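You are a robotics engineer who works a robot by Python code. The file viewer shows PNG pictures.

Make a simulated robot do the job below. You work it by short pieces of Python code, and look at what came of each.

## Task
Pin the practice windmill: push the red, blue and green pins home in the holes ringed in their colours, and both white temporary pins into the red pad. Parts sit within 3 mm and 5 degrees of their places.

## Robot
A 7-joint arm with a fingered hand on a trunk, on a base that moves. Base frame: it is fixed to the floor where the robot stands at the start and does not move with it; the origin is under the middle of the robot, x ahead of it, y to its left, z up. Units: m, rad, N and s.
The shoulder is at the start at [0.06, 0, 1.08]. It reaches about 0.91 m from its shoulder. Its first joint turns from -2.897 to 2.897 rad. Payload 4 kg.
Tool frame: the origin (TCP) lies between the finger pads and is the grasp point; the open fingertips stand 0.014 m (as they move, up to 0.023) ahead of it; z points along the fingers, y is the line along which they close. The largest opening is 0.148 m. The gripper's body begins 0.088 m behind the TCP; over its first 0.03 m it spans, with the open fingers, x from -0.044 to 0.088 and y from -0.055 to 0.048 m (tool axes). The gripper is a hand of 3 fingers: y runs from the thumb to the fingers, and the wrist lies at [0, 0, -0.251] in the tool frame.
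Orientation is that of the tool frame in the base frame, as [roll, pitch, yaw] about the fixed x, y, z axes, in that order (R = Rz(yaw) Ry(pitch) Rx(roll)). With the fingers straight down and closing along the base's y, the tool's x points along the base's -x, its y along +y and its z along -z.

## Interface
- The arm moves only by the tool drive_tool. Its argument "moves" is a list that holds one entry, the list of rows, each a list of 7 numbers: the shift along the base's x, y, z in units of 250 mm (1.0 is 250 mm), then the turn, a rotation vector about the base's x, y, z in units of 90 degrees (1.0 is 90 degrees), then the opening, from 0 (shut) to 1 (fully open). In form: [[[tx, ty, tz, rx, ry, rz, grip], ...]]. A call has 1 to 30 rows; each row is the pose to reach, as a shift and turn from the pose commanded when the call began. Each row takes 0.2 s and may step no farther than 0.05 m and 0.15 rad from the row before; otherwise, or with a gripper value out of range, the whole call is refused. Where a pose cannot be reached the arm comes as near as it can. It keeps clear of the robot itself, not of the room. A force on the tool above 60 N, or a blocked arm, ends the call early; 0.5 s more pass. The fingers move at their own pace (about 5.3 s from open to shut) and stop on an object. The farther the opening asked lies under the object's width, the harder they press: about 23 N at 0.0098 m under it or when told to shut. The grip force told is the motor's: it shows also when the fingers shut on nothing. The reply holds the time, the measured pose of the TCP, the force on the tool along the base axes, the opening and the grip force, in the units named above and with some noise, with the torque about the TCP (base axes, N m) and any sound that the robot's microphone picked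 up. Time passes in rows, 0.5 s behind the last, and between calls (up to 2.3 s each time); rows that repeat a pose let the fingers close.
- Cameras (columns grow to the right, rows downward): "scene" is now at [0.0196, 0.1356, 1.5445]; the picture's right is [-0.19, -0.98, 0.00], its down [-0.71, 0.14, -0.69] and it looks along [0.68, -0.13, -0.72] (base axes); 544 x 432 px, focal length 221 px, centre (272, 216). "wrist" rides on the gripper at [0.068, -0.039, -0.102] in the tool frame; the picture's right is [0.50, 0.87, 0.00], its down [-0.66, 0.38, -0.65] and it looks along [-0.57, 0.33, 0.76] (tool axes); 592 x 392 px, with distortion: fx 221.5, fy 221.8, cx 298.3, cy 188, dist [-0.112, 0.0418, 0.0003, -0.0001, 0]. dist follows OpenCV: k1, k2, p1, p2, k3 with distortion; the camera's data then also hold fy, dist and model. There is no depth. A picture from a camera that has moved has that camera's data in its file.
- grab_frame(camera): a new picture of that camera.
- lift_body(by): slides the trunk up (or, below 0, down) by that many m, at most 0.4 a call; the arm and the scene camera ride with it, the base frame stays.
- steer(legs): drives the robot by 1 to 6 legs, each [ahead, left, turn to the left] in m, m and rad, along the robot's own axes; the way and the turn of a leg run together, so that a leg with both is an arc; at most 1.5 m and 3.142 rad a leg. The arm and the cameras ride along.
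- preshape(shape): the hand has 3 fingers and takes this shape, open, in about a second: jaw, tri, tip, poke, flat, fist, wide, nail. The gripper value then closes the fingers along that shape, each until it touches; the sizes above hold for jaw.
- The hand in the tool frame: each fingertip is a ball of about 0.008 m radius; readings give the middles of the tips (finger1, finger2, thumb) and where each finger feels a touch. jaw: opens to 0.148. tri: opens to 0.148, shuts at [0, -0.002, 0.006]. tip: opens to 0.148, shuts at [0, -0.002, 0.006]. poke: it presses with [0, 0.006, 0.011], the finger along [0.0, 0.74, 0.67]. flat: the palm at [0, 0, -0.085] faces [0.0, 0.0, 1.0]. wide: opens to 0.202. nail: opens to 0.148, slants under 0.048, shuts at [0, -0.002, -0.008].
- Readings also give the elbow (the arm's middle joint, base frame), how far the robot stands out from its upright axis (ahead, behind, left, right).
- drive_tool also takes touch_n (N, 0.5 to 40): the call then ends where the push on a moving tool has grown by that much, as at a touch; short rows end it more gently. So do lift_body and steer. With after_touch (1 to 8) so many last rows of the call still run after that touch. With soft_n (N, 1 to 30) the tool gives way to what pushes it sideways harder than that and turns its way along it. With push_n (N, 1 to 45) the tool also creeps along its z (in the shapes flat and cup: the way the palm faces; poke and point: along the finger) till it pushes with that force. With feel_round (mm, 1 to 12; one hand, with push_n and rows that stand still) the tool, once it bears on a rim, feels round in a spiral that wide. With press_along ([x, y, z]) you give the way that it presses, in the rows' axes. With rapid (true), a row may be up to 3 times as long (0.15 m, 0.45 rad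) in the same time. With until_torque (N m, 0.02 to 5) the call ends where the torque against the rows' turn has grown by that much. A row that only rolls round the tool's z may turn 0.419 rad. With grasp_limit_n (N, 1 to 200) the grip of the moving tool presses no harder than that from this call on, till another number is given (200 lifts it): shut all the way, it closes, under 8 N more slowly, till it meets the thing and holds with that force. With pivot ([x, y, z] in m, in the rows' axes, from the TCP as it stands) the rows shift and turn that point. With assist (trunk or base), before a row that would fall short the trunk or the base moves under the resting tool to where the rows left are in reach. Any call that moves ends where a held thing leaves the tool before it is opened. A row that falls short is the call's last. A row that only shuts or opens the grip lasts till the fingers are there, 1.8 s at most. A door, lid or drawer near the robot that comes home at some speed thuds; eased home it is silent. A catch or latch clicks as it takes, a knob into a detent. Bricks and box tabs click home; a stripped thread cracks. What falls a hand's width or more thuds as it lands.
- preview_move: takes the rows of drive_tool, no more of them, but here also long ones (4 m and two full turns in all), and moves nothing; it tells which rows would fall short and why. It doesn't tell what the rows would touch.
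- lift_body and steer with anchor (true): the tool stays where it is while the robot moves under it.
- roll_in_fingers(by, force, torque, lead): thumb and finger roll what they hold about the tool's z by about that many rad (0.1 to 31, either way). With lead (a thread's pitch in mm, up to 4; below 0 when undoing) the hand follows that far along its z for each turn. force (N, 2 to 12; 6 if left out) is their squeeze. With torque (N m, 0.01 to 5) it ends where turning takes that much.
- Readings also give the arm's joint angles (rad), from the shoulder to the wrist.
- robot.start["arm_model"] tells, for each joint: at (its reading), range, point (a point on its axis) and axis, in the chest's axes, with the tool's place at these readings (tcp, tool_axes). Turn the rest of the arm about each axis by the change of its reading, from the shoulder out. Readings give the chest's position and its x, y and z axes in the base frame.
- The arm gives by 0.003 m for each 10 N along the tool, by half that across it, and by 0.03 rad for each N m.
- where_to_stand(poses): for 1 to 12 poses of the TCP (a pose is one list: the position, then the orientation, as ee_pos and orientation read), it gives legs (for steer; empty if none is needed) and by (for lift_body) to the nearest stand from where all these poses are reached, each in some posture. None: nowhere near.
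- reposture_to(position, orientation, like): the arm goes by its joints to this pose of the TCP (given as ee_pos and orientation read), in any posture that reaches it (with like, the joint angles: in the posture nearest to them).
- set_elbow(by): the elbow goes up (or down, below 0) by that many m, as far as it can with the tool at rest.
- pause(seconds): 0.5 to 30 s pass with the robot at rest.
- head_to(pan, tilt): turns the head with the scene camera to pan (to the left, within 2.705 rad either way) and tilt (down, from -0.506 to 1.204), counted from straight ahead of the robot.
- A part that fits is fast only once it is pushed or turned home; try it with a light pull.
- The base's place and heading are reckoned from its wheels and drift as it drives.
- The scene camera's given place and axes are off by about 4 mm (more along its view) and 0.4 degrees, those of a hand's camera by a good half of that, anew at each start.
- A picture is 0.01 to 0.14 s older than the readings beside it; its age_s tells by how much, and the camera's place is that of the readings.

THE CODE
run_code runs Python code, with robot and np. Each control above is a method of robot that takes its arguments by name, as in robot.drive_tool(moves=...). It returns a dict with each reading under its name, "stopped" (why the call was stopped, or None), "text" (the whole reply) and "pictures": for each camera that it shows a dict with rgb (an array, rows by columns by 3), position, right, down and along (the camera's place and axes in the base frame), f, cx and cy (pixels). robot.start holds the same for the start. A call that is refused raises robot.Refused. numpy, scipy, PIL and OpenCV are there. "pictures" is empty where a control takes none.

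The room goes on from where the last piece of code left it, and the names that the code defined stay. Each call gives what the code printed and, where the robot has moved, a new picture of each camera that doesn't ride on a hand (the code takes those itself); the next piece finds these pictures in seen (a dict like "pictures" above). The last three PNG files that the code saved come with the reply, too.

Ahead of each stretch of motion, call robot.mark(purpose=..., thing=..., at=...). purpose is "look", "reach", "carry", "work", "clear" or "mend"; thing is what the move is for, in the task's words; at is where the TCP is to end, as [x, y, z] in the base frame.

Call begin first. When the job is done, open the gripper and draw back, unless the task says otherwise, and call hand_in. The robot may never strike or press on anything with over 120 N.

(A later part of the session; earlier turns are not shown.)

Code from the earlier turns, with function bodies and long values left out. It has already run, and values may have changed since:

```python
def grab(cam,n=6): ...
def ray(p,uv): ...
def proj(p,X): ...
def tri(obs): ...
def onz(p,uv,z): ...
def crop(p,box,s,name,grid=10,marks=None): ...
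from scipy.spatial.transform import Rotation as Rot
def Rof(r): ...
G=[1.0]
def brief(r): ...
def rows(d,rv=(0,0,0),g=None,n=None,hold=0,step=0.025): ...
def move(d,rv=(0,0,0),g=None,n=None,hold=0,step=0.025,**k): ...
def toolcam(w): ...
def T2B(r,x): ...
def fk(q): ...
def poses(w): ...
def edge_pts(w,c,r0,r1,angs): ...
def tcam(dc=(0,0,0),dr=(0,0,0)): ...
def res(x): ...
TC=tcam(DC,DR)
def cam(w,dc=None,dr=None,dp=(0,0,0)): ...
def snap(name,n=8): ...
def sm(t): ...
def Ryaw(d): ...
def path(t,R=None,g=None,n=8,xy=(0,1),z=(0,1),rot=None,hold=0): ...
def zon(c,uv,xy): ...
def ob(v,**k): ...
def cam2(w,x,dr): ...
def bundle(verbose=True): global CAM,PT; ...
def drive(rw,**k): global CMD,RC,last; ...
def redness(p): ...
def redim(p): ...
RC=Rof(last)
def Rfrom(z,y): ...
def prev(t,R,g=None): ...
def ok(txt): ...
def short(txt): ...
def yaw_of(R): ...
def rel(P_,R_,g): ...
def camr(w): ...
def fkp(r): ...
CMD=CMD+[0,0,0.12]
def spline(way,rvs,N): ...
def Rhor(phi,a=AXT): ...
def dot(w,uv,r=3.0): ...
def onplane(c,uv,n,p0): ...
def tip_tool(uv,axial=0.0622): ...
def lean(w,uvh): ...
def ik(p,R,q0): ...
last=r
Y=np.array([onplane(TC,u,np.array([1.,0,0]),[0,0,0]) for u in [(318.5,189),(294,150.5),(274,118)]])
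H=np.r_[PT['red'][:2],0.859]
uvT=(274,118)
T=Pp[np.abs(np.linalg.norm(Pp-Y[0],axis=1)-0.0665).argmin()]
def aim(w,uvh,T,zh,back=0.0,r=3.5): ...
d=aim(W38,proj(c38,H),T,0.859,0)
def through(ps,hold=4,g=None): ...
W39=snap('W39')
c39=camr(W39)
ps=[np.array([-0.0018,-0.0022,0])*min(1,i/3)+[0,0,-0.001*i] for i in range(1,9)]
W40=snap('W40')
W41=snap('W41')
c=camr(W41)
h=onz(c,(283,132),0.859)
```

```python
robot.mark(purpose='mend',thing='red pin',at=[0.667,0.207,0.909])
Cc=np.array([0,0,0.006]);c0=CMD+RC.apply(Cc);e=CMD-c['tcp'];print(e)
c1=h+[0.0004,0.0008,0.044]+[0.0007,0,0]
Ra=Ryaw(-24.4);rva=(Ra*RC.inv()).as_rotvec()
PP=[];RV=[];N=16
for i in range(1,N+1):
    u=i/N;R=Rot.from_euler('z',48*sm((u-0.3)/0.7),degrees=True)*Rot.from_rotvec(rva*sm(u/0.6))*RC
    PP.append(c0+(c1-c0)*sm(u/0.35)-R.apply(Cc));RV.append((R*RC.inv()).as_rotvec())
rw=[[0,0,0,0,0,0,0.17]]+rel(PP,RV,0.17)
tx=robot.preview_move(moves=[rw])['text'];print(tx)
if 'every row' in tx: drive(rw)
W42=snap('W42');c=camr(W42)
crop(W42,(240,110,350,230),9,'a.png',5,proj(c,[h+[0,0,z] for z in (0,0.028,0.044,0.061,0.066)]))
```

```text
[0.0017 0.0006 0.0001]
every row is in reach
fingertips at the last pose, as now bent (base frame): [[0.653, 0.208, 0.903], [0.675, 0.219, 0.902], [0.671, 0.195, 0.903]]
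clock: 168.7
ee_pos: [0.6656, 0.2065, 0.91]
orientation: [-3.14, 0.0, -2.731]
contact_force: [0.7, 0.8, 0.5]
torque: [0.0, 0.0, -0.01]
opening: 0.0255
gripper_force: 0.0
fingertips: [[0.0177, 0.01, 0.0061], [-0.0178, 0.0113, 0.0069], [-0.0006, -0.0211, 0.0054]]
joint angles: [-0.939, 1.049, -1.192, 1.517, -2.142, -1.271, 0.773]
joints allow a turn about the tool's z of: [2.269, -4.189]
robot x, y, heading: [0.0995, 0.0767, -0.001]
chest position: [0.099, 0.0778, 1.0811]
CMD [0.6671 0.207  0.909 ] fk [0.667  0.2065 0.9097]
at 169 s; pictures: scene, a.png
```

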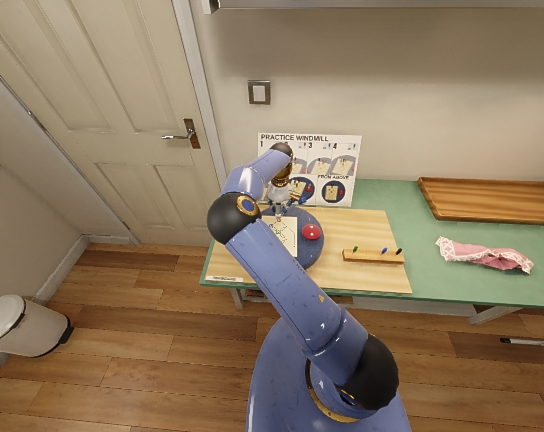

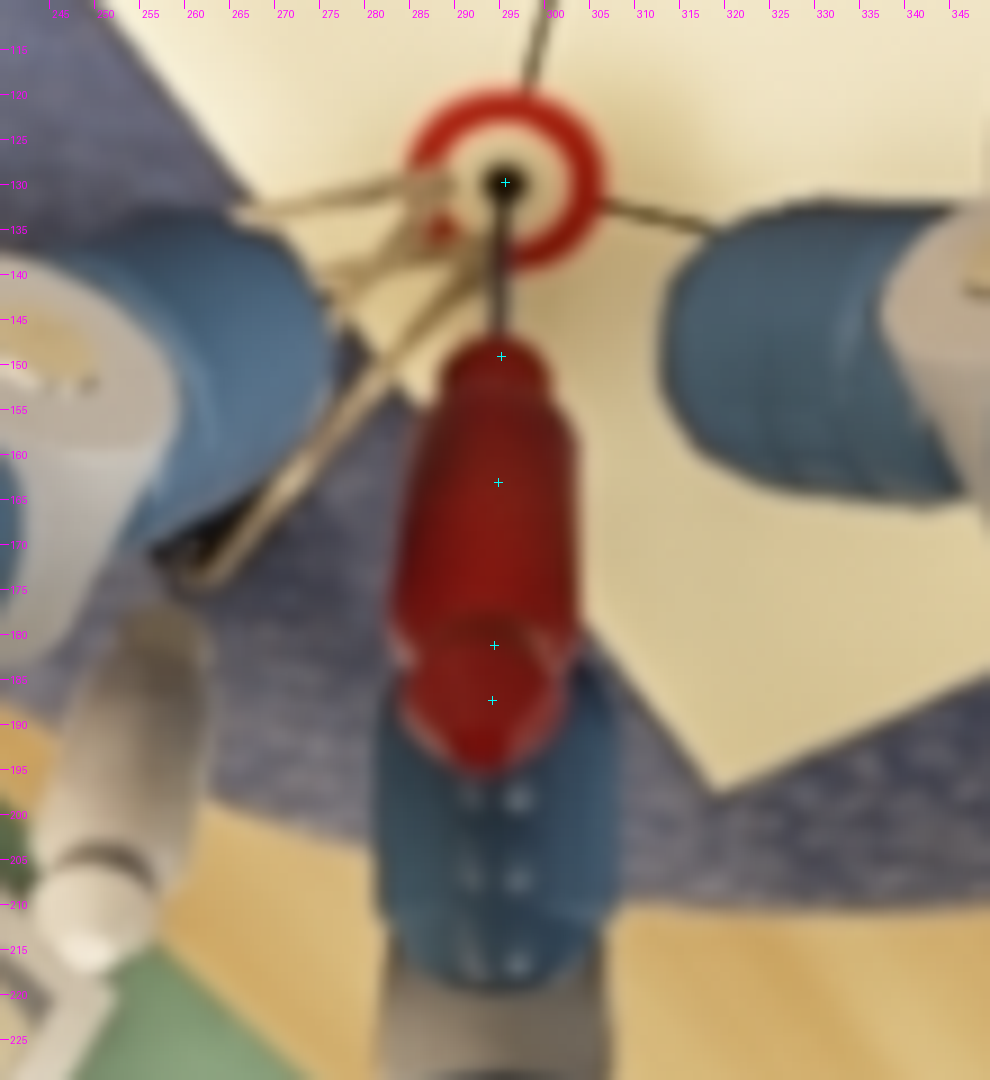

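```python
h=onz(c,(295.6,129.9),0.859);d=h-(c['tcp']+c['R'].apply([0,-0.0004,0.006]));d[2]=0;print(d)
rw=through([d],0)+through([d],3,g=0.0)
drive(rw,grasp_limit_n=5)
W43=snap('W43');c=camr(W43)
crop(W43,(240,110,350,230),9,'a.png',5,proj(c,[h+[0,0,z] for z in (0,0.028,0.044,0.061,0.066)]))
```

```text
[-0.0009  0.0001  0.    ]
clock: 170.5
ee_pos: [0.6656, 0.2072, 0.9094]
orientation: [-3.138, 0.001, -2.734]
contact_force: [-0.6, -0.3, 0.0]
mean force: [-0.04, -0.13, 0.0]
torque: [-0.01, 0.03, 0.01]
opening: 0.0093
gripper_force: 4.9
fingertips: [[0.0095, 0.0053, 0.0057], [-0.0112, 0.0066, 0.0049], [-0.0005, -0.0108, 0.0063]]
touch: [[0.005, 0.0027, 0.0059], [-0.0064, 0.0044, 0.0045], [0.0003, -0.0058, 0.0063]]
joint angles: [-0.942, 1.049, -1.192, 1.522, -2.14, -1.269, 0.773]
joints allow a turn about the tool's z of: [2.269, -4.189]
robot x, y, heading: [0.0995, 0.0767, -0.001]
chest position: [0.099, 0.0778, 1.0811]
CMD [0.6662 0.2072 0.909 ] fk [0.6659 0.207  0.9088]
at 171 s; pictures: scene, a.png
```

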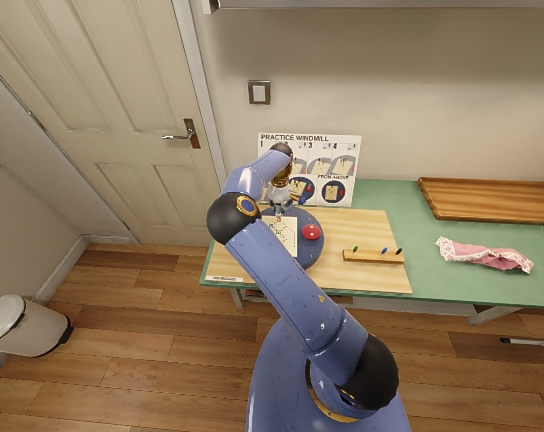

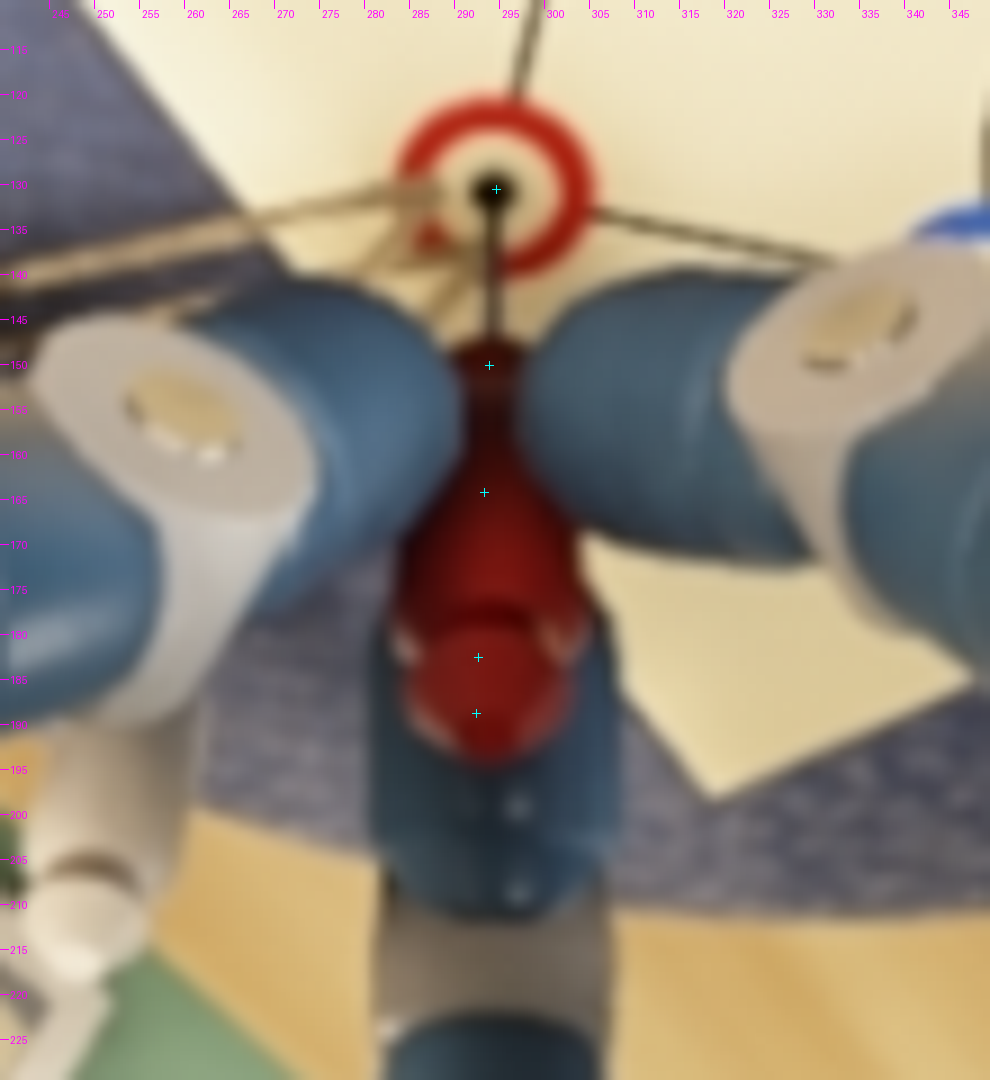

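```python
robot.mark(purpose='work',thing='red pin',at=[0.666,0.207,0.896])
def view(name,h,out='a.png'):
    w=snap(name);c=camr(w);uv=dot(w,proj(c,h),3.5)
    crop(w,(250,110,340,210),8,out,5,[uv,(293.7,185)]);print('hole px',uv,'tcp',c['tcp'],'hole',onz(c,uv,h[2]));return w
ps=[np.array([-0.0002,-0.0005,0])*min(1,i/2)+[0,0,-0.00075*i] for i in range(1,5)]
drive(through(ps,6),touch_n=7)
W44=view('W44',h)
```

```text
clock: 172.7
ee_pos: [0.6643, 0.2065, 0.906]
orientation: [-3.139, -0.002, -2.724]
contact_force: [0.8, 0.1, 0.3]
mean force: [0.02, -0.02, 0.29]
torque: [0.01, 0.05, -0.02]
opening: 0.0094
gripper_force: 5.4
fingertips: [[0.0095, 0.0053, 0.0057], [-0.0112, 0.0066, 0.0049], [-0.0005, -0.0108, 0.0063]]
touch: [[0.0039, 0.0017, 0.0064], [-0.0067, 0.0039, 0.0057], [-0.0002, -0.0069, 0.0057]]
joint angles: [-0.942, 1.051, -1.187, 1.531, -2.138, -1.258, 0.759]
joints allow a turn about the tool's z of: [2.269, -4.189]
robot x, y, heading: [0.0995, 0.0767, -0.001]
chest position: [0.099, 0.0779, 1.0811]
CMD [0.666  0.2067 0.906 ] fk [0.6651 0.2055 0.9049]
hole px [294.0659 135.0996] tcp [0.6648 0.2059 0.9053] hole [0.6661 0.2065 0.859 ]
at 173 s; pictures: scene, a.png
```

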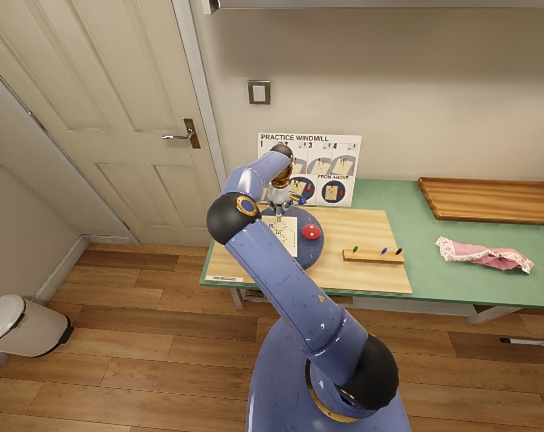

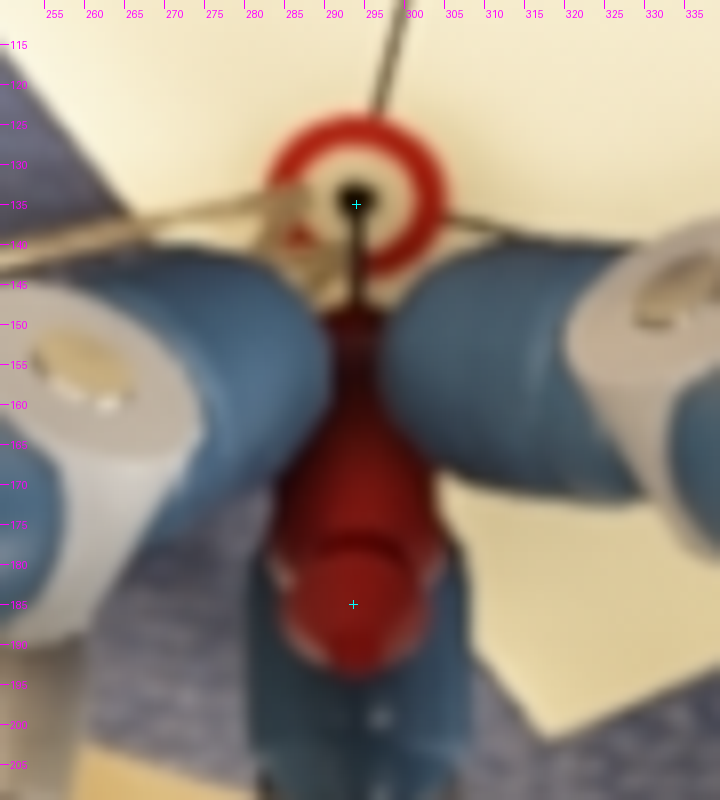

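```python
ps=[np.array([0.0005,0.0003,0])*min(1,i/2)+[0,0,-0.001*i] for i in range(1,13)]
drive(through(ps,6),touch_n=5)
W45=view('W45',h)
```

```text
clock: 176.5
ee_pos: [0.6649, 0.2061, 0.894]
orientation: [-3.139, -0.002, -2.724]
contact_force: [-0.2, -0.3, 3.0]
mean force: [-0.09, -0.48, 3.87]
torque: [0.0, -0.03, -0.01]
opening: 0.0098
gripper_force: 5.1
fingertips: [[0.0095, 0.0053, 0.0057], [-0.0127, 0.0049, 0.0052], [-0.0009, -0.0121, 0.0048]]
touch: [[0.0042, 0.0023, 0.0064], [-0.0057, 0.0037, 0.0055], [0.0004, -0.0049, 0.0057]]
joint angles: [-0.937, 1.065, -1.173, 1.534, -2.124, -1.241, 0.754]
joints allow a turn about the tool's z of: [2.269, -4.189]
robot x, y, heading: [0.0995, 0.0767, -0.001]
chest position: [0.0988, 0.0778, 1.0811]
heard: snap
CMD [0.6665 0.207  0.894 ] fk [0.666  0.2064 0.8947]
hole px [293.8765 141.6621] tcp [0.6655 0.206  0.8946] hole [0.6665 0.2063 0.859 ]
at 177 s; pictures: scene, a.png
```

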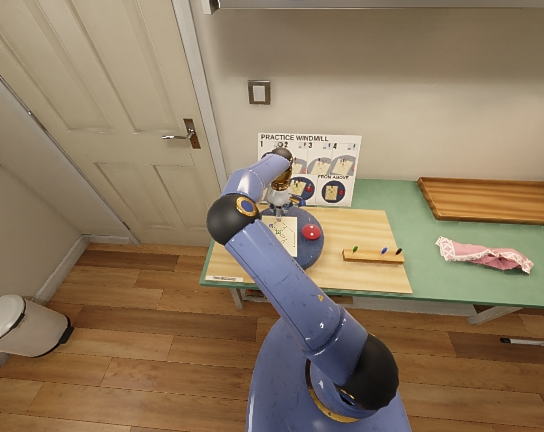

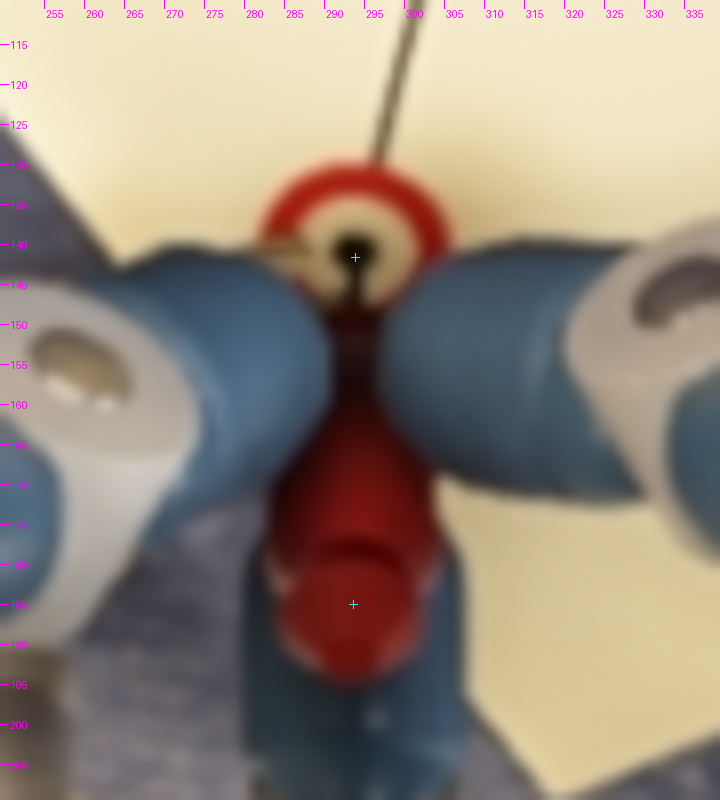

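```python
drive(through([[0,0,0.0009],[0,0,0.0018]],5))
W46=view('W46',h)
```

```text
clock: 178.0
ee_pos: [0.6655, 0.2056, 0.8962]
orientation: [-3.139, -0.002, -2.724]
contact_force: [0.2, -0.7, -0.5]
mean force: [-0.53, -0.31, 0.21]
torque: [-0.01, 0.04, -0.01]
opening: 0.0098
gripper_force: 5.0
fingertips: [[0.0095, 0.0053, 0.0057], [-0.0127, 0.0049, 0.0052], [0.0, -0.0123, 0.0061]]
touch: [[0.0047, 0.0019, 0.0066], [-0.0061, 0.0036, 0.0053], [0.0002, -0.0057, 0.0059]]
joint angles: [-0.935, 1.065, -1.173, 1.529, -2.126, -1.244, 0.756]
joints allow a turn about the tool's z of: [2.269, -4.189]
robot x, y, heading: [0.0995, 0.0767, -0.001]
chest position: [0.099, 0.0778, 1.0811]
CMD [0.6665 0.207  0.8958] fk [0.6668 0.2065 0.8956]
hole px [294.8179 140.3868] tcp [0.6663 0.2061 0.8956] hole [0.6665 0.2064 0.859 ]
at 178 s; pictures: scene, a.png
```

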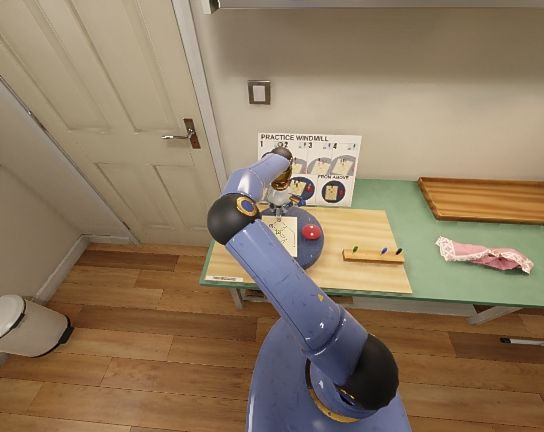

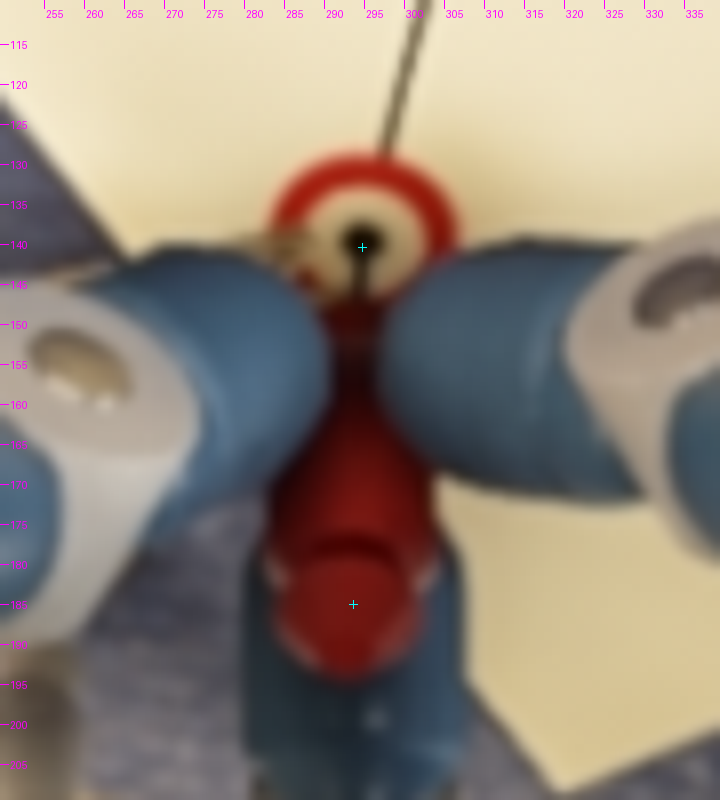

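```python
drive(through([[0,0,0.001]],5))
W47=view('W47',h)
```

```text
clock: 179.3
ee_pos: [0.6656, 0.2057, 0.8966]
orientation: [-3.139, -0.002, -2.724]
contact_force: [-0.6, -1.1, -0.3]
mean force: [-0.51, -0.55, 0.07]
torque: [0.0, 0.02, 0.0]
opening: 0.0088
gripper_force: 5.0
fingertips: [[0.0095, 0.0053, 0.0057], [-0.0105, 0.0069, 0.0063], [0.0, -0.0123, 0.0061]]
touch: [[0.0054, 0.0021, 0.006], [-0.0058, 0.0039, 0.0058], [0.0, -0.0059, 0.0058]]
joint angles: [-0.935, 1.065, -1.173, 1.531, -2.126, -1.244, 0.756]
joints allow a turn about the tool's z of: [2.269, -4.189]
robot x, y, heading: [0.0995, 0.0767, -0.001]
chest position: [0.099, 0.0778, 1.0811]
CMD [0.6665 0.207  0.8968] fk [0.6662 0.206  0.8952]
hole px [294.8474 139.9865] tcp [0.6661 0.2058 0.8956] hole [0.6661 0.206  0.859 ]
at 179 s; pictures: scene, a.png
```

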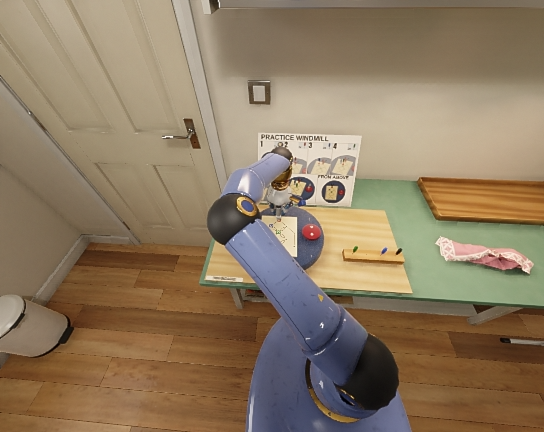

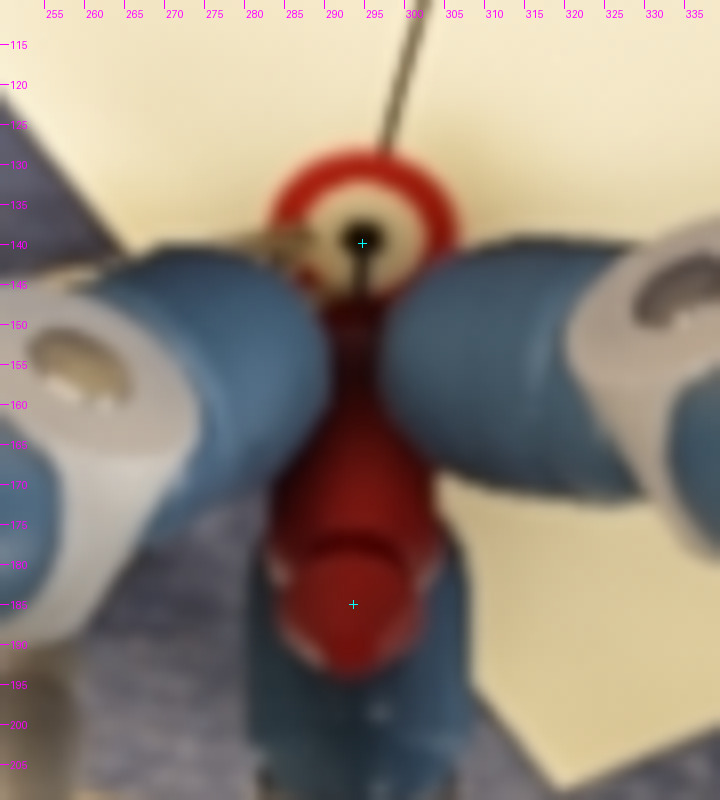

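```python
drive(through([[0,0,0.0008],[0,0,0.0015]],5))
W48=view('W48',h)
```

```text
clock: 180.8
ee_pos: [0.6662, 0.2064, 0.8972]
orientation: [-3.139, -0.002, -2.724]
contact_force: [-0.9, -0.2, 0.1]
mean force: [-0.58, -0.3, -0.19]
torque: [0.0, 0.01, -0.01]
opening: 0.0087
gripper_force: 4.7
fingertips: [[0.0095, 0.0053, 0.0057], [-0.0105, 0.0069, 0.0063], [0.0, -0.0123, 0.0061]]
touch: [[0.0047, 0.0024, 0.0058], [-0.006, 0.004, 0.0056], [-0.001, -0.0065, 0.0054]]
joint angles: [-0.935, 1.063, -1.175, 1.529, -2.128, -1.246, 0.757]
joints allow a turn about the tool's z of: [2.269, -4.189]
robot x, y, heading: [0.0995, 0.0767, -0.001]
chest position: [0.0992, 0.0779, 1.0811]
CMD [0.6665 0.207  0.8983] fk [0.6667 0.2059 0.897 ]
hole px [294.8732 139.387 ] tcp [0.6664 0.2062 0.8971] hole [0.6665 0.2066 0.859 ]
at 181 s; pictures: scene, a.png
```

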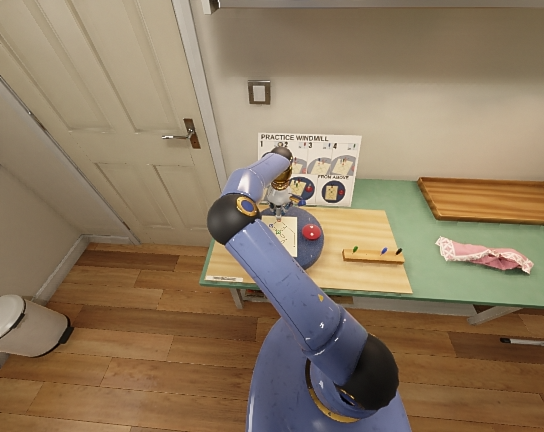

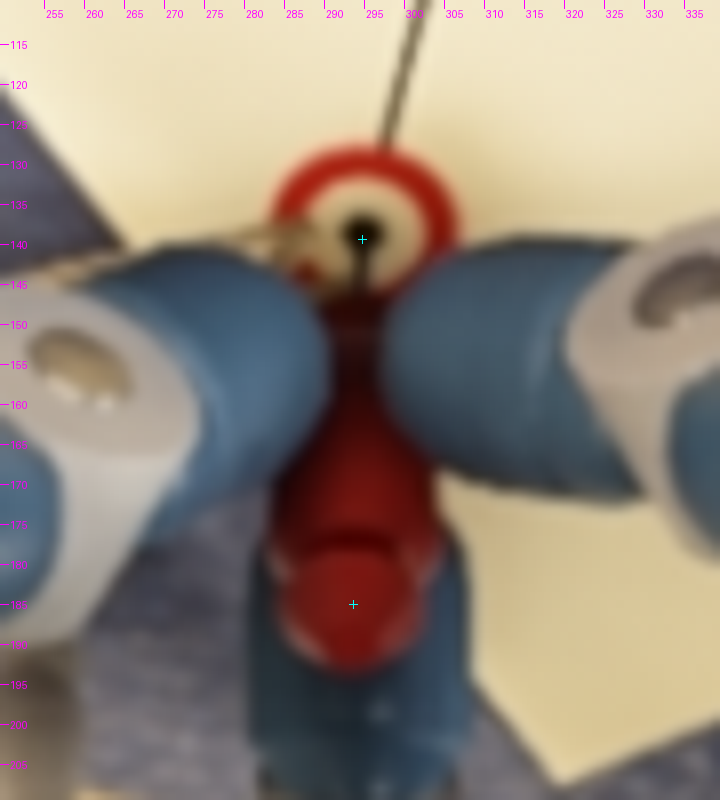

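```python
drive(through([[0,0,0.0005*i] for i in range(1,5)],6),touch_n=2.5)
W49=view('W49',h)
```

```text
clock: 183.0
ee_pos: [0.6649, 0.2077, 0.8981]
orientation: [-3.139, -0.002, -2.724]
contact_force: [-0.3, -0.4, -0.1]
mean force: [-0.29, -0.46, 0.02]
torque: [-0.03, 0.06, 0.01]
opening: 0.0091
gripper_force: 5.4
fingertips: [[0.0095, 0.0053, 0.0057], [-0.0111, 0.0076, 0.0048], [0.0, -0.0123, 0.0061]]
touch: [[0.0052, 0.0022, 0.0055], [-0.0066, 0.0036, 0.0053], [0.0002, -0.0059, 0.0059]]
joint angles: [-0.939, 1.059, -1.176, 1.529, -2.131, -1.25, 0.759]
joints allow a turn about the tool's z of: [2.269, -4.189]
robot x, y, heading: [0.0995, 0.0767, -0.001]
chest position: [0.0991, 0.0778, 1.0811]
CMD [0.6665 0.207  0.9003] fk [0.6656 0.2079 0.8989]
hole px [294.4181 138.0312] tcp [0.6655 0.2073 0.8987] hole [0.6659 0.2073 0.859 ]
at 183 s; pictures: scene, a.png
```

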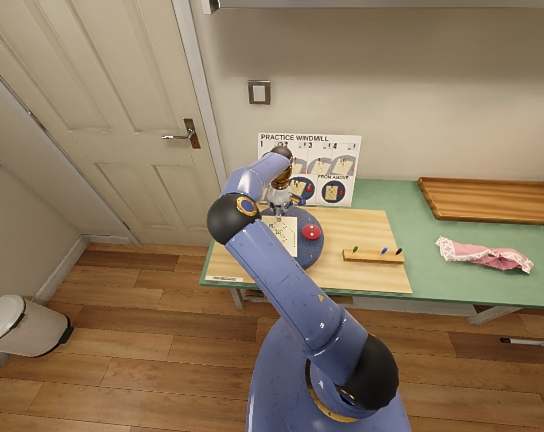

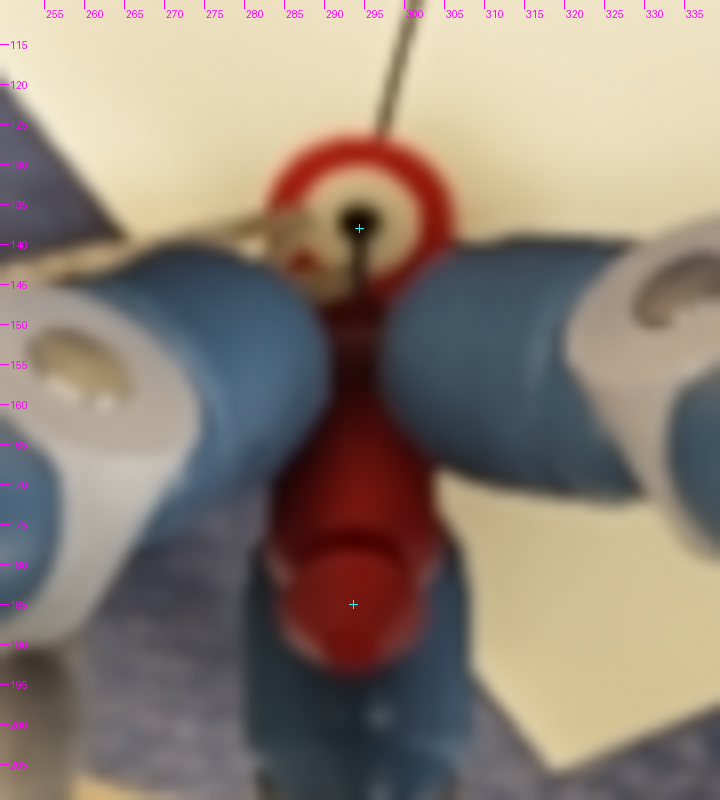

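```python
def brief(r):
    print(' | '.join(l for l in r['text'].split('\n') if not l.startswith(('chest','head pan','stands out','trunk travel','elbow','shape','robot x','joints allow','orientation','fingertips'))))
drive(through([[0,0,-0.001*i] for i in range(1,6)],5),touch_n=8)
drive(through([[0,0,-0.0007*i] for i in range(1,3)],5),touch_n=8)
W50=view('W50',h)
```

```text
clock: 185.2 | ee_pos: [0.6647, 0.2071, 0.8955] | contact_force: [-0.4, -0.2, 2.7] | mean force: [-0.35, -0.62, 2.87] | torque: [-0.01, 0.05, 0.0] | opening: 0.0094 | gripper_force: 4.6 | touch: [[0.0052, 0.0023, 0.0064], [-0.0057, 0.0043, 0.0045], [0.0003, -0.006, 0.0058]] | joint angles: [-0.937, 1.065, -1.173, 1.531, -2.126, -1.244, 0.757]
CMD [0.6665 0.207  0.8953] fk [0.6659 0.207  0.8952]
clock: 186.8 | ee_pos: [0.6659, 0.2072, 0.8958] | contact_force: [0.0, -0.1, 3.8] | mean force: [-0.65, -0.51, 4.15] | torque: [0.0, -0.03, 0.01] | opening: 0.0095 | gripper_force: 5.4 | touch: [[0.0054, 0.0017, 0.006], [-0.0061, 0.0047, 0.0043], [0.0007, -0.0062, 0.0067]] | joint angles: [-0.935, 1.065, -1.171, 1.531, -2.126, -1.243, 0.756]
CMD [0.6665 0.207  0.8939] fk [0.666  0.2066 0.8947]
hole px [294.379  140.7912] tcp [0.666  0.2069 0.8949] hole [0.6664 0.207  0.859 ]
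at 187 s; pictures: scene, a.png
```

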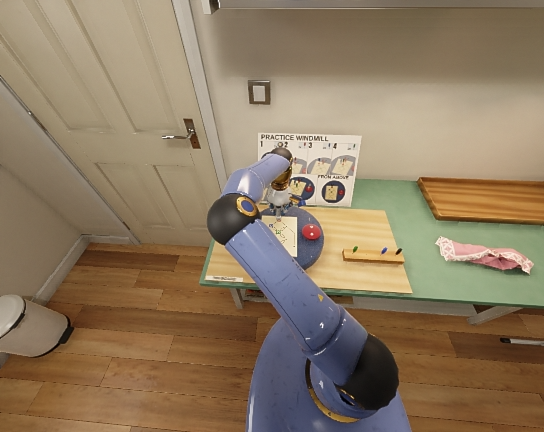

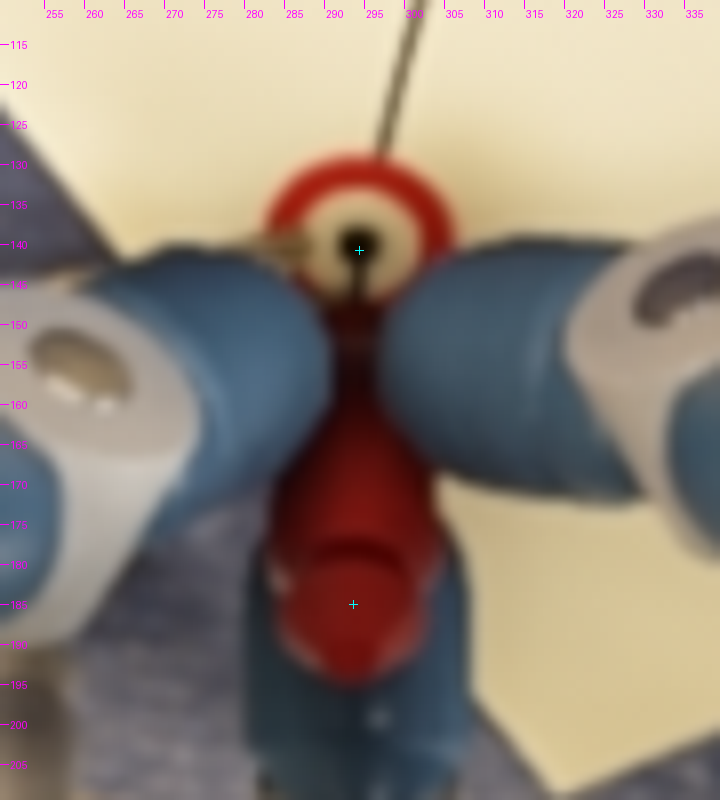

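```python
drive(through([[0,0,z] for z in (0.001,0.003,0.006,0.009,0.012,0.014)],2))
drive(through([[0,0,-z] for z in (0.002,0.004,0.006,0.008,0.009,0.010)],4),touch_n=8)
drive(through([[0,0,-z] for z in (0.001,0.002)],4),touch_n=8)
W51=view('W51',h)
```

```text
clock: 188.5 | ee_pos: [0.6645, 0.206, 0.9079] | contact_force: [0.1, 0.6, -0.5] | mean force: [0.34, 0.27, 0.31] | torque: [0.01, 0.0, -0.01] | opening: 0.0091 | gripper_force: 5.5 | touch: [[0.0051, 0.0024, 0.0063], [-0.0068, 0.0048, 0.0059], [-0.0005, -0.006, 0.0054]] | joint angles: [-0.941, 1.045, -1.187, 1.529, -2.143, -1.26, 0.761]
CMD [0.6665 0.207  0.9079] fk [0.6655 0.2055 0.9077]
clock: 190.7 | ee_pos: [0.6651, 0.2067, 0.8994] | contact_force: [-0.1, 0.0, 3.3] | mean force: [-0.35, -0.16, 2.06] | torque: [0.0, 0.02, -0.02] | opening: 0.0091 | gripper_force: 5.3 | touch: [[0.0056, 0.0023, 0.0056], [-0.0057, 0.0034, 0.0049], [-0.0002, -0.0055, 0.0062]] | joint angles: [-0.937, 1.058, -1.175, 1.531, -2.133, -1.248, 0.759]
CMD [0.6665 0.207  0.8979] fk [0.6655 0.2062 0.8987]
clock: 192.3 | ee_pos: [0.6645, 0.207, 0.8966] | contact_force: [0.0, -0.6, 2.1] | mean force: [0.07, -0.54, 1.88] | torque: [0.01, 0.06, 0.0] | opening: 0.0087 | gripper_force: 4.7 | touch: [[0.0045, 0.002, 0.0062], [-0.006, 0.004, 0.0053], [-0.0004, -0.0057, 0.0058]] | joint angles: [-0.937, 1.061, -1.173, 1.532, -2.129, -1.244, 0.757]
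CMD [0.6665 0.207  0.8959] fk [0.6658 0.2067 0.8967]
hole px [294.0931 139.8415] tcp [0.6654 0.2065 0.8966] hole [0.666  0.2067 0.859 ]
at 192 s; pictures: scene, a.png
```

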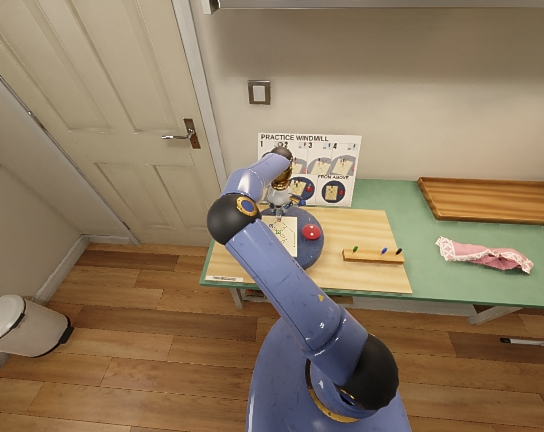

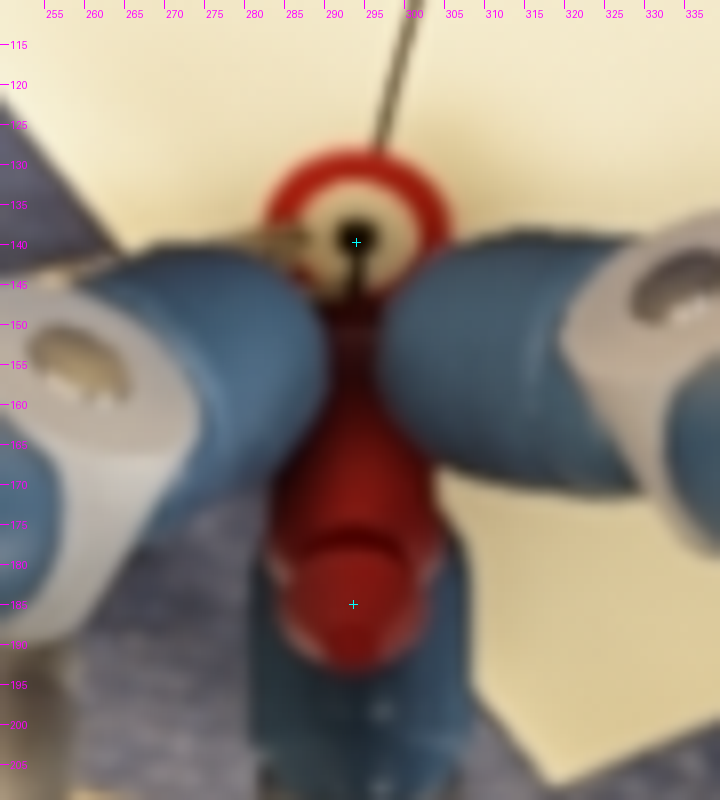

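```python
for i in range(4):
    r=drive(through([[0,0,-0.001]],4),touch_n=8)
    if 'snap' in r['text'] or r['mean force'][2]>6.5: break
W52=view('W52',h)
```

```text
clock: 193.6 | ee_pos: [0.6661, 0.2066, 0.8968] | contact_force: [0.4, 0.2, 1.5] | mean force: [-0.31, -0.6, 1.73] | torque: [0.01, 0.01, 0.0] | opening: 0.0091 | gripper_force: 5.2 | touch: [[0.0055, 0.0022, 0.0066], [-0.0061, 0.0038, 0.0049], [0.0005, -0.0062, 0.0055]] | joint angles: [-0.937, 1.061, -1.171, 1.532, -2.129, -1.243, 0.757]
CMD [0.6665 0.207  0.8949] fk [0.6657 0.2073 0.8961]
clock: 194.8 | ee_pos: [0.6657, 0.2069, 0.8957] | contact_force: [-1.5, -0.9, 2.7] | mean force: [-0.53, -0.53, 2.77] | torque: [-0.02, -0.03, 0.02] | opening: 0.0096 | gripper_force: 5.2 | touch: [[0.0047, 0.002, 0.0056], [-0.0064, 0.0032, 0.0046], [0.0, -0.0059, 0.0065]] | joint angles: [-0.937, 1.063, -1.169, 1.534, -2.128, -1.241, 0.756]
CMD [0.6665 0.207  0.8939] fk [0.6651 0.2072 0.8944]
clock: 196.0 | ee_pos: [0.6648, 0.2064, 0.8952] | contact_force: [0.3, -0.6, 3.9] | mean force: [0.0, -0.65, 4.45] | torque: [0.02, -0.02, 0.05] | opening: 0.0099 | gripper_force: 4.7 | touch: [[0.0048, 0.0015, 0.0053], [-0.006, 0.0038, 0.005], [0.0005, -0.0065, 0.0057]] | joint angles: [-0.937, 1.063, -1.169, 1.534, -2.126, -1.239, 0.756]
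CMD [0.6665 0.207  0.8929] fk [0.6657 0.2074 0.8944]
clock: 197.2 | ee_pos: [0.6662, 0.2055, 0.8951] | contact_force: [-0.1, 0.6, 5.6] | mean force: [-0.29, -0.84, 5.5] | torque: [0.01, -0.04, 0.02] | opening: 0.01 | gripper_force: 5.2 | touch: [[0.0054, 0.0027, 0.0057], [-0.0062, 0.004, 0.0054], [-0.0003, -0.0062, 0.0055]] | joint angles: [-0.934, 1.065, -1.168, 1.531, -2.126, -1.241, 0.757]
CMD [0.6665 0.207  0.8919] fk [0.6661 0.2069 0.8938]
hole px [294.7452 141.2938] tcp [0.666  0.2062 0.8945] hole [0.6663 0.2066 0.859 ]
at 197 s; pictures: scene, a.png
```

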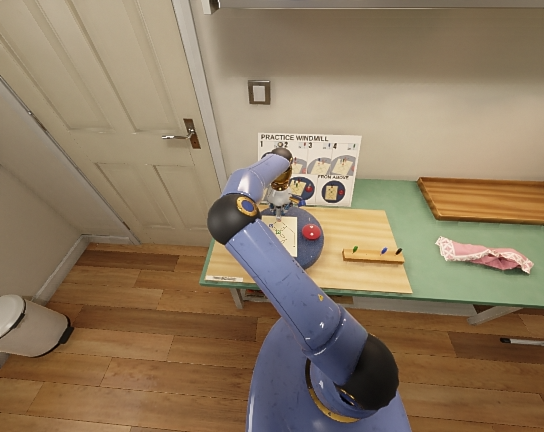

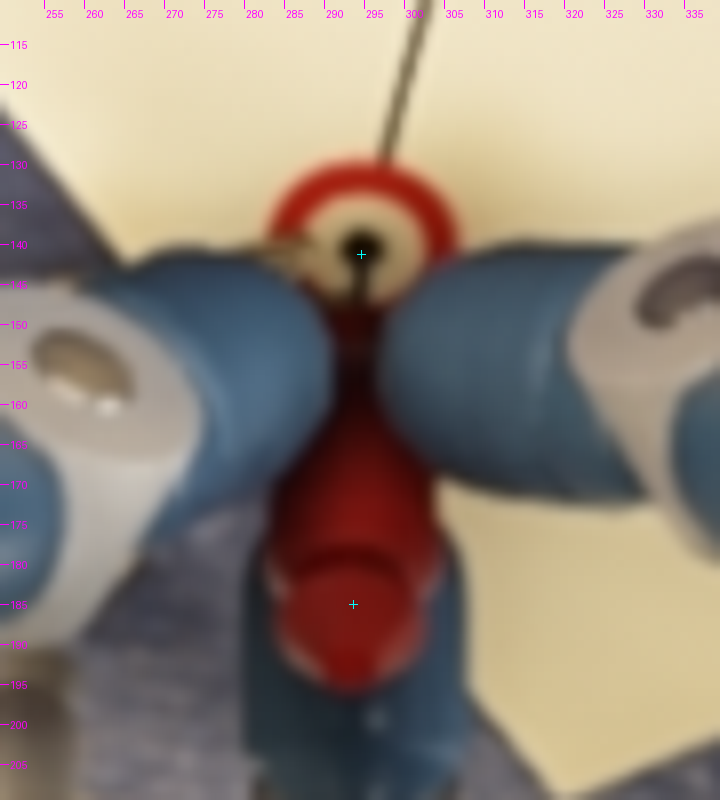

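```python
def quiet(rw,**k):
    global last,CMD
    r=robot.drive_tool(moves=[rw],**k);G[0]=rw[-1][6];last=r
    if r['stopped']: CMD=0.75*(fkp(r)+[0,0.0007,0])+0.25*np.array(r['ee_pos'])
    else: CMD=CMD+np.array(rw[-1][:3])*0.25
    print('t',r['clock'],'cmd',CMD,'fkz',round(fkp(r)[2],4),'F',r.get('mean force'),'grip',r['gripper_force'],r.get('heard'),r['stopped']);return r
r=quiet(through([[-0.0002,-0.0004,0.001],[-0.0004,-0.0008,0.002]],5))
for i in range(7):
    r=quiet(through([[0,0,0.0008]],5))
    if 'heard' in r['text'] or r['mean force'][2]<-0.7: break
W53=view('W53',h)
```

```text
t 198.7 cmd [0.6661 0.2062 0.8939] fkz 0.8947 F [-0.23, -0.22, 3.7] grip 4.9 None None
t 200.0 cmd [0.6661 0.2062 0.8947] fkz 0.8947 F [-0.35, 0.21, 2.3] grip 5.6 None None
t 201.3 cmd [0.6661 0.2062 0.8955] fkz 0.8955 F [-0.18, -0.44, 1.43] grip 5.6 None None
t 202.6 cmd [0.6661 0.2062 0.8963] fkz 0.8961 F [-0.48, 0.04, -0.11] grip 5.3 None None
t 203.9 cmd [0.6661 0.2062 0.8971] fkz 0.8962 F [-0.02, 0.15, 0.18] grip 5.0 None None
t 205.2 cmd [0.6661 0.2062 0.8979] fkz 0.8976 F [-0.06, 0.06, 0.16] grip 5.8 None None
t 206.5 cmd [0.6661 0.2062 0.8987] fkz 0.8979 F [-0.19, -0.03, -0.13] grip 5.0 None None
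t 207.8 cmd [0.6661 0.2062 0.8995] fkz 0.8995 F [-0.08, -0.14, 0.0] grip 5.6 None None
hole px [294.8013 138.6446] tcp [0.6659 0.2058 0.8993] hole [0.6665 0.2067 0.859 ]
at 208 s; pictures: scene, a.png
```

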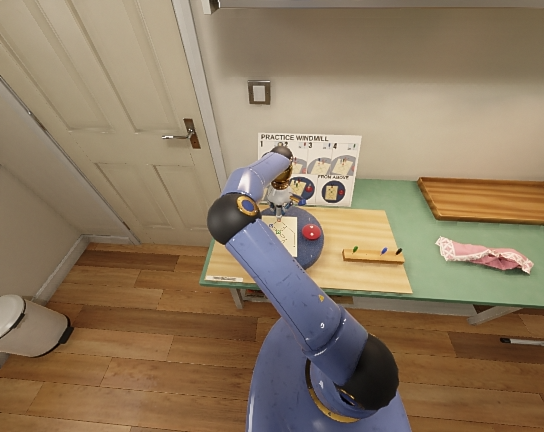

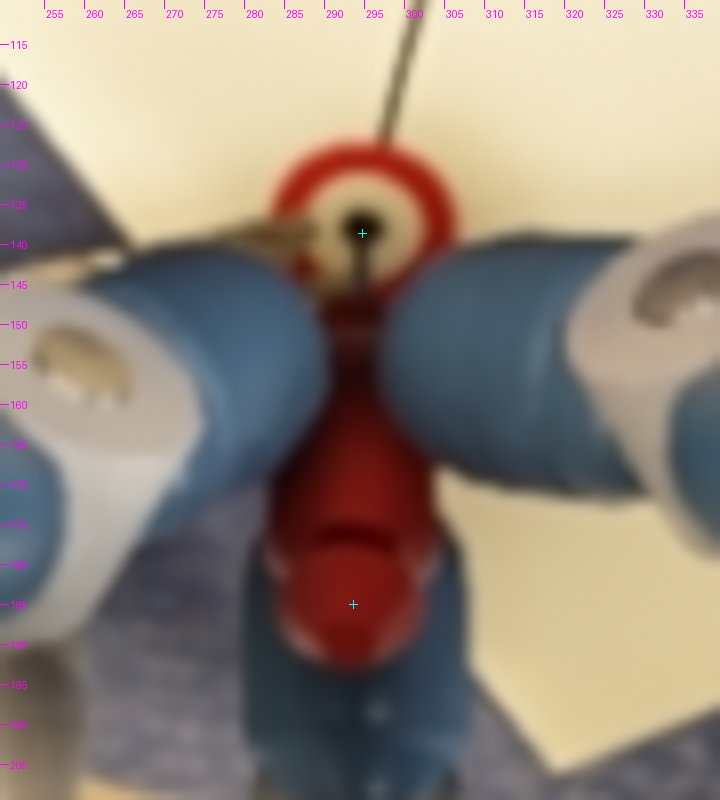

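```python
quiet(path(CMD+[0,0,0.030],n=8,hold=2))
W54=view('W54',h)
crop(W54,(270,105,320,160),16,'b.png',5,proj(TC,[[0,0,z] for z in (0.03,0.04,0.05,0.055)]))
```

```text
t 209.9 cmd [0.6661 0.2062 0.9295] fkz 0.9295 F [0.32, -0.21, -0.01] grip 5.5 pop None
hole px [295.8553 121.2624] tcp [0.6657 0.2051 0.9294] hole [0.6659 0.2062 0.859 ]
at 210 s; pictures: scene, a.png, b.png
```

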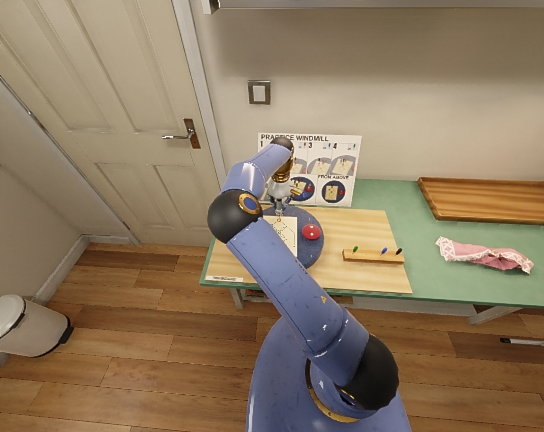

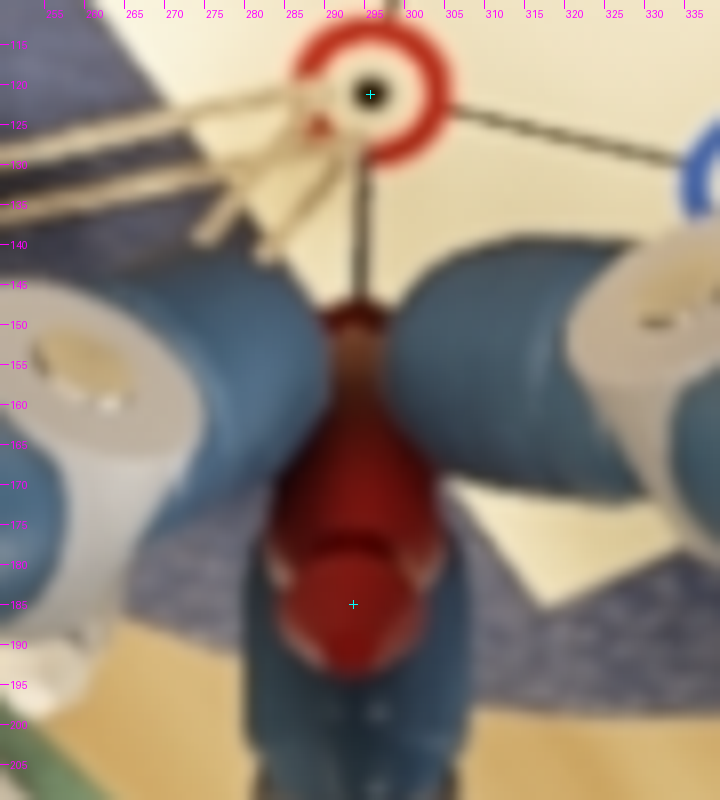

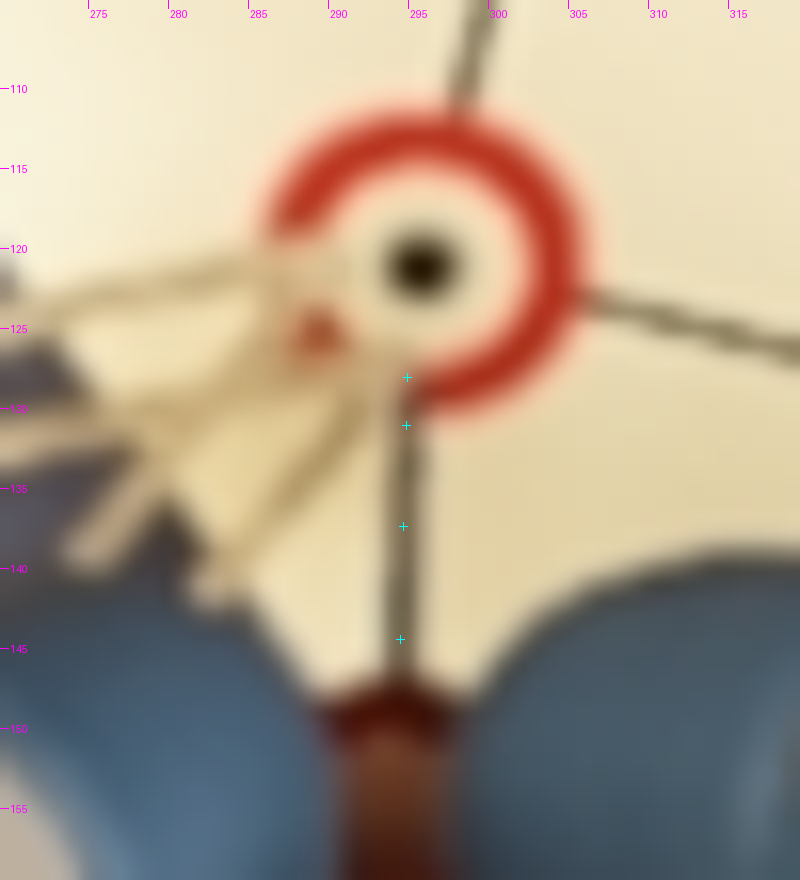

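```python
T=np.array([-0.0003,0,0.0548])
d=aim(W54,(295.9,121.3),T,0.859)
zs=[0.003,0.008,0.012,0.015,0.017,0.019,0.021,0.023,0.025]
r=quiet(through([[d[0]*0.7,d[1]*0.7,-z] for z in zs],4),touch_n=4)
if not r['stopped']:
    for dz in (0.003,0.003,0.0015,0.001,0.001,0.001,0.001):
        r=quiet(through([[0,0,-dz/2],[0,0,-dz]],4),touch_n=6)
        if r.get('heard') or r['stopped'] or r['mean force'][2]>5: break
W55=view('W55',h)
```

```text
hole px [295.8553 121.2624] tip px [294.7678 128.5494] hole [0.6659 0.2062 0.859 ] d [ 0.      0.0011 -0.0156]
t 212.7 cmd [0.6661 0.207  0.9045] fkz 0.9044 F [0.15, -0.24, 0.28] grip 4.9 None None
t 214.1 cmd [0.6661 0.207  0.9015] fkz 0.9025 F [-0.1, 0.01, 1.14] grip 5.0 None None
t 215.5 cmd [0.6661 0.207  0.8985] fkz 0.8984 F [-0.16, -0.35, 1.91] grip 5.0 None None
t 216.9 cmd [0.6661 0.207  0.897 ] fkz 0.8984 F [-0.16, -0.45, 1.79] grip 5.2 None None
t 218.3 cmd [0.6661 0.207  0.896 ] fkz 0.8975 F [-0.12, -0.12, 1.91] grip 4.8 snap None
hole px [294.4552 140.0896] tcp [0.6658 0.2062 0.8972] hole [0.6666 0.207  0.859 ]
at 218 s; pictures: scene, a.png
```

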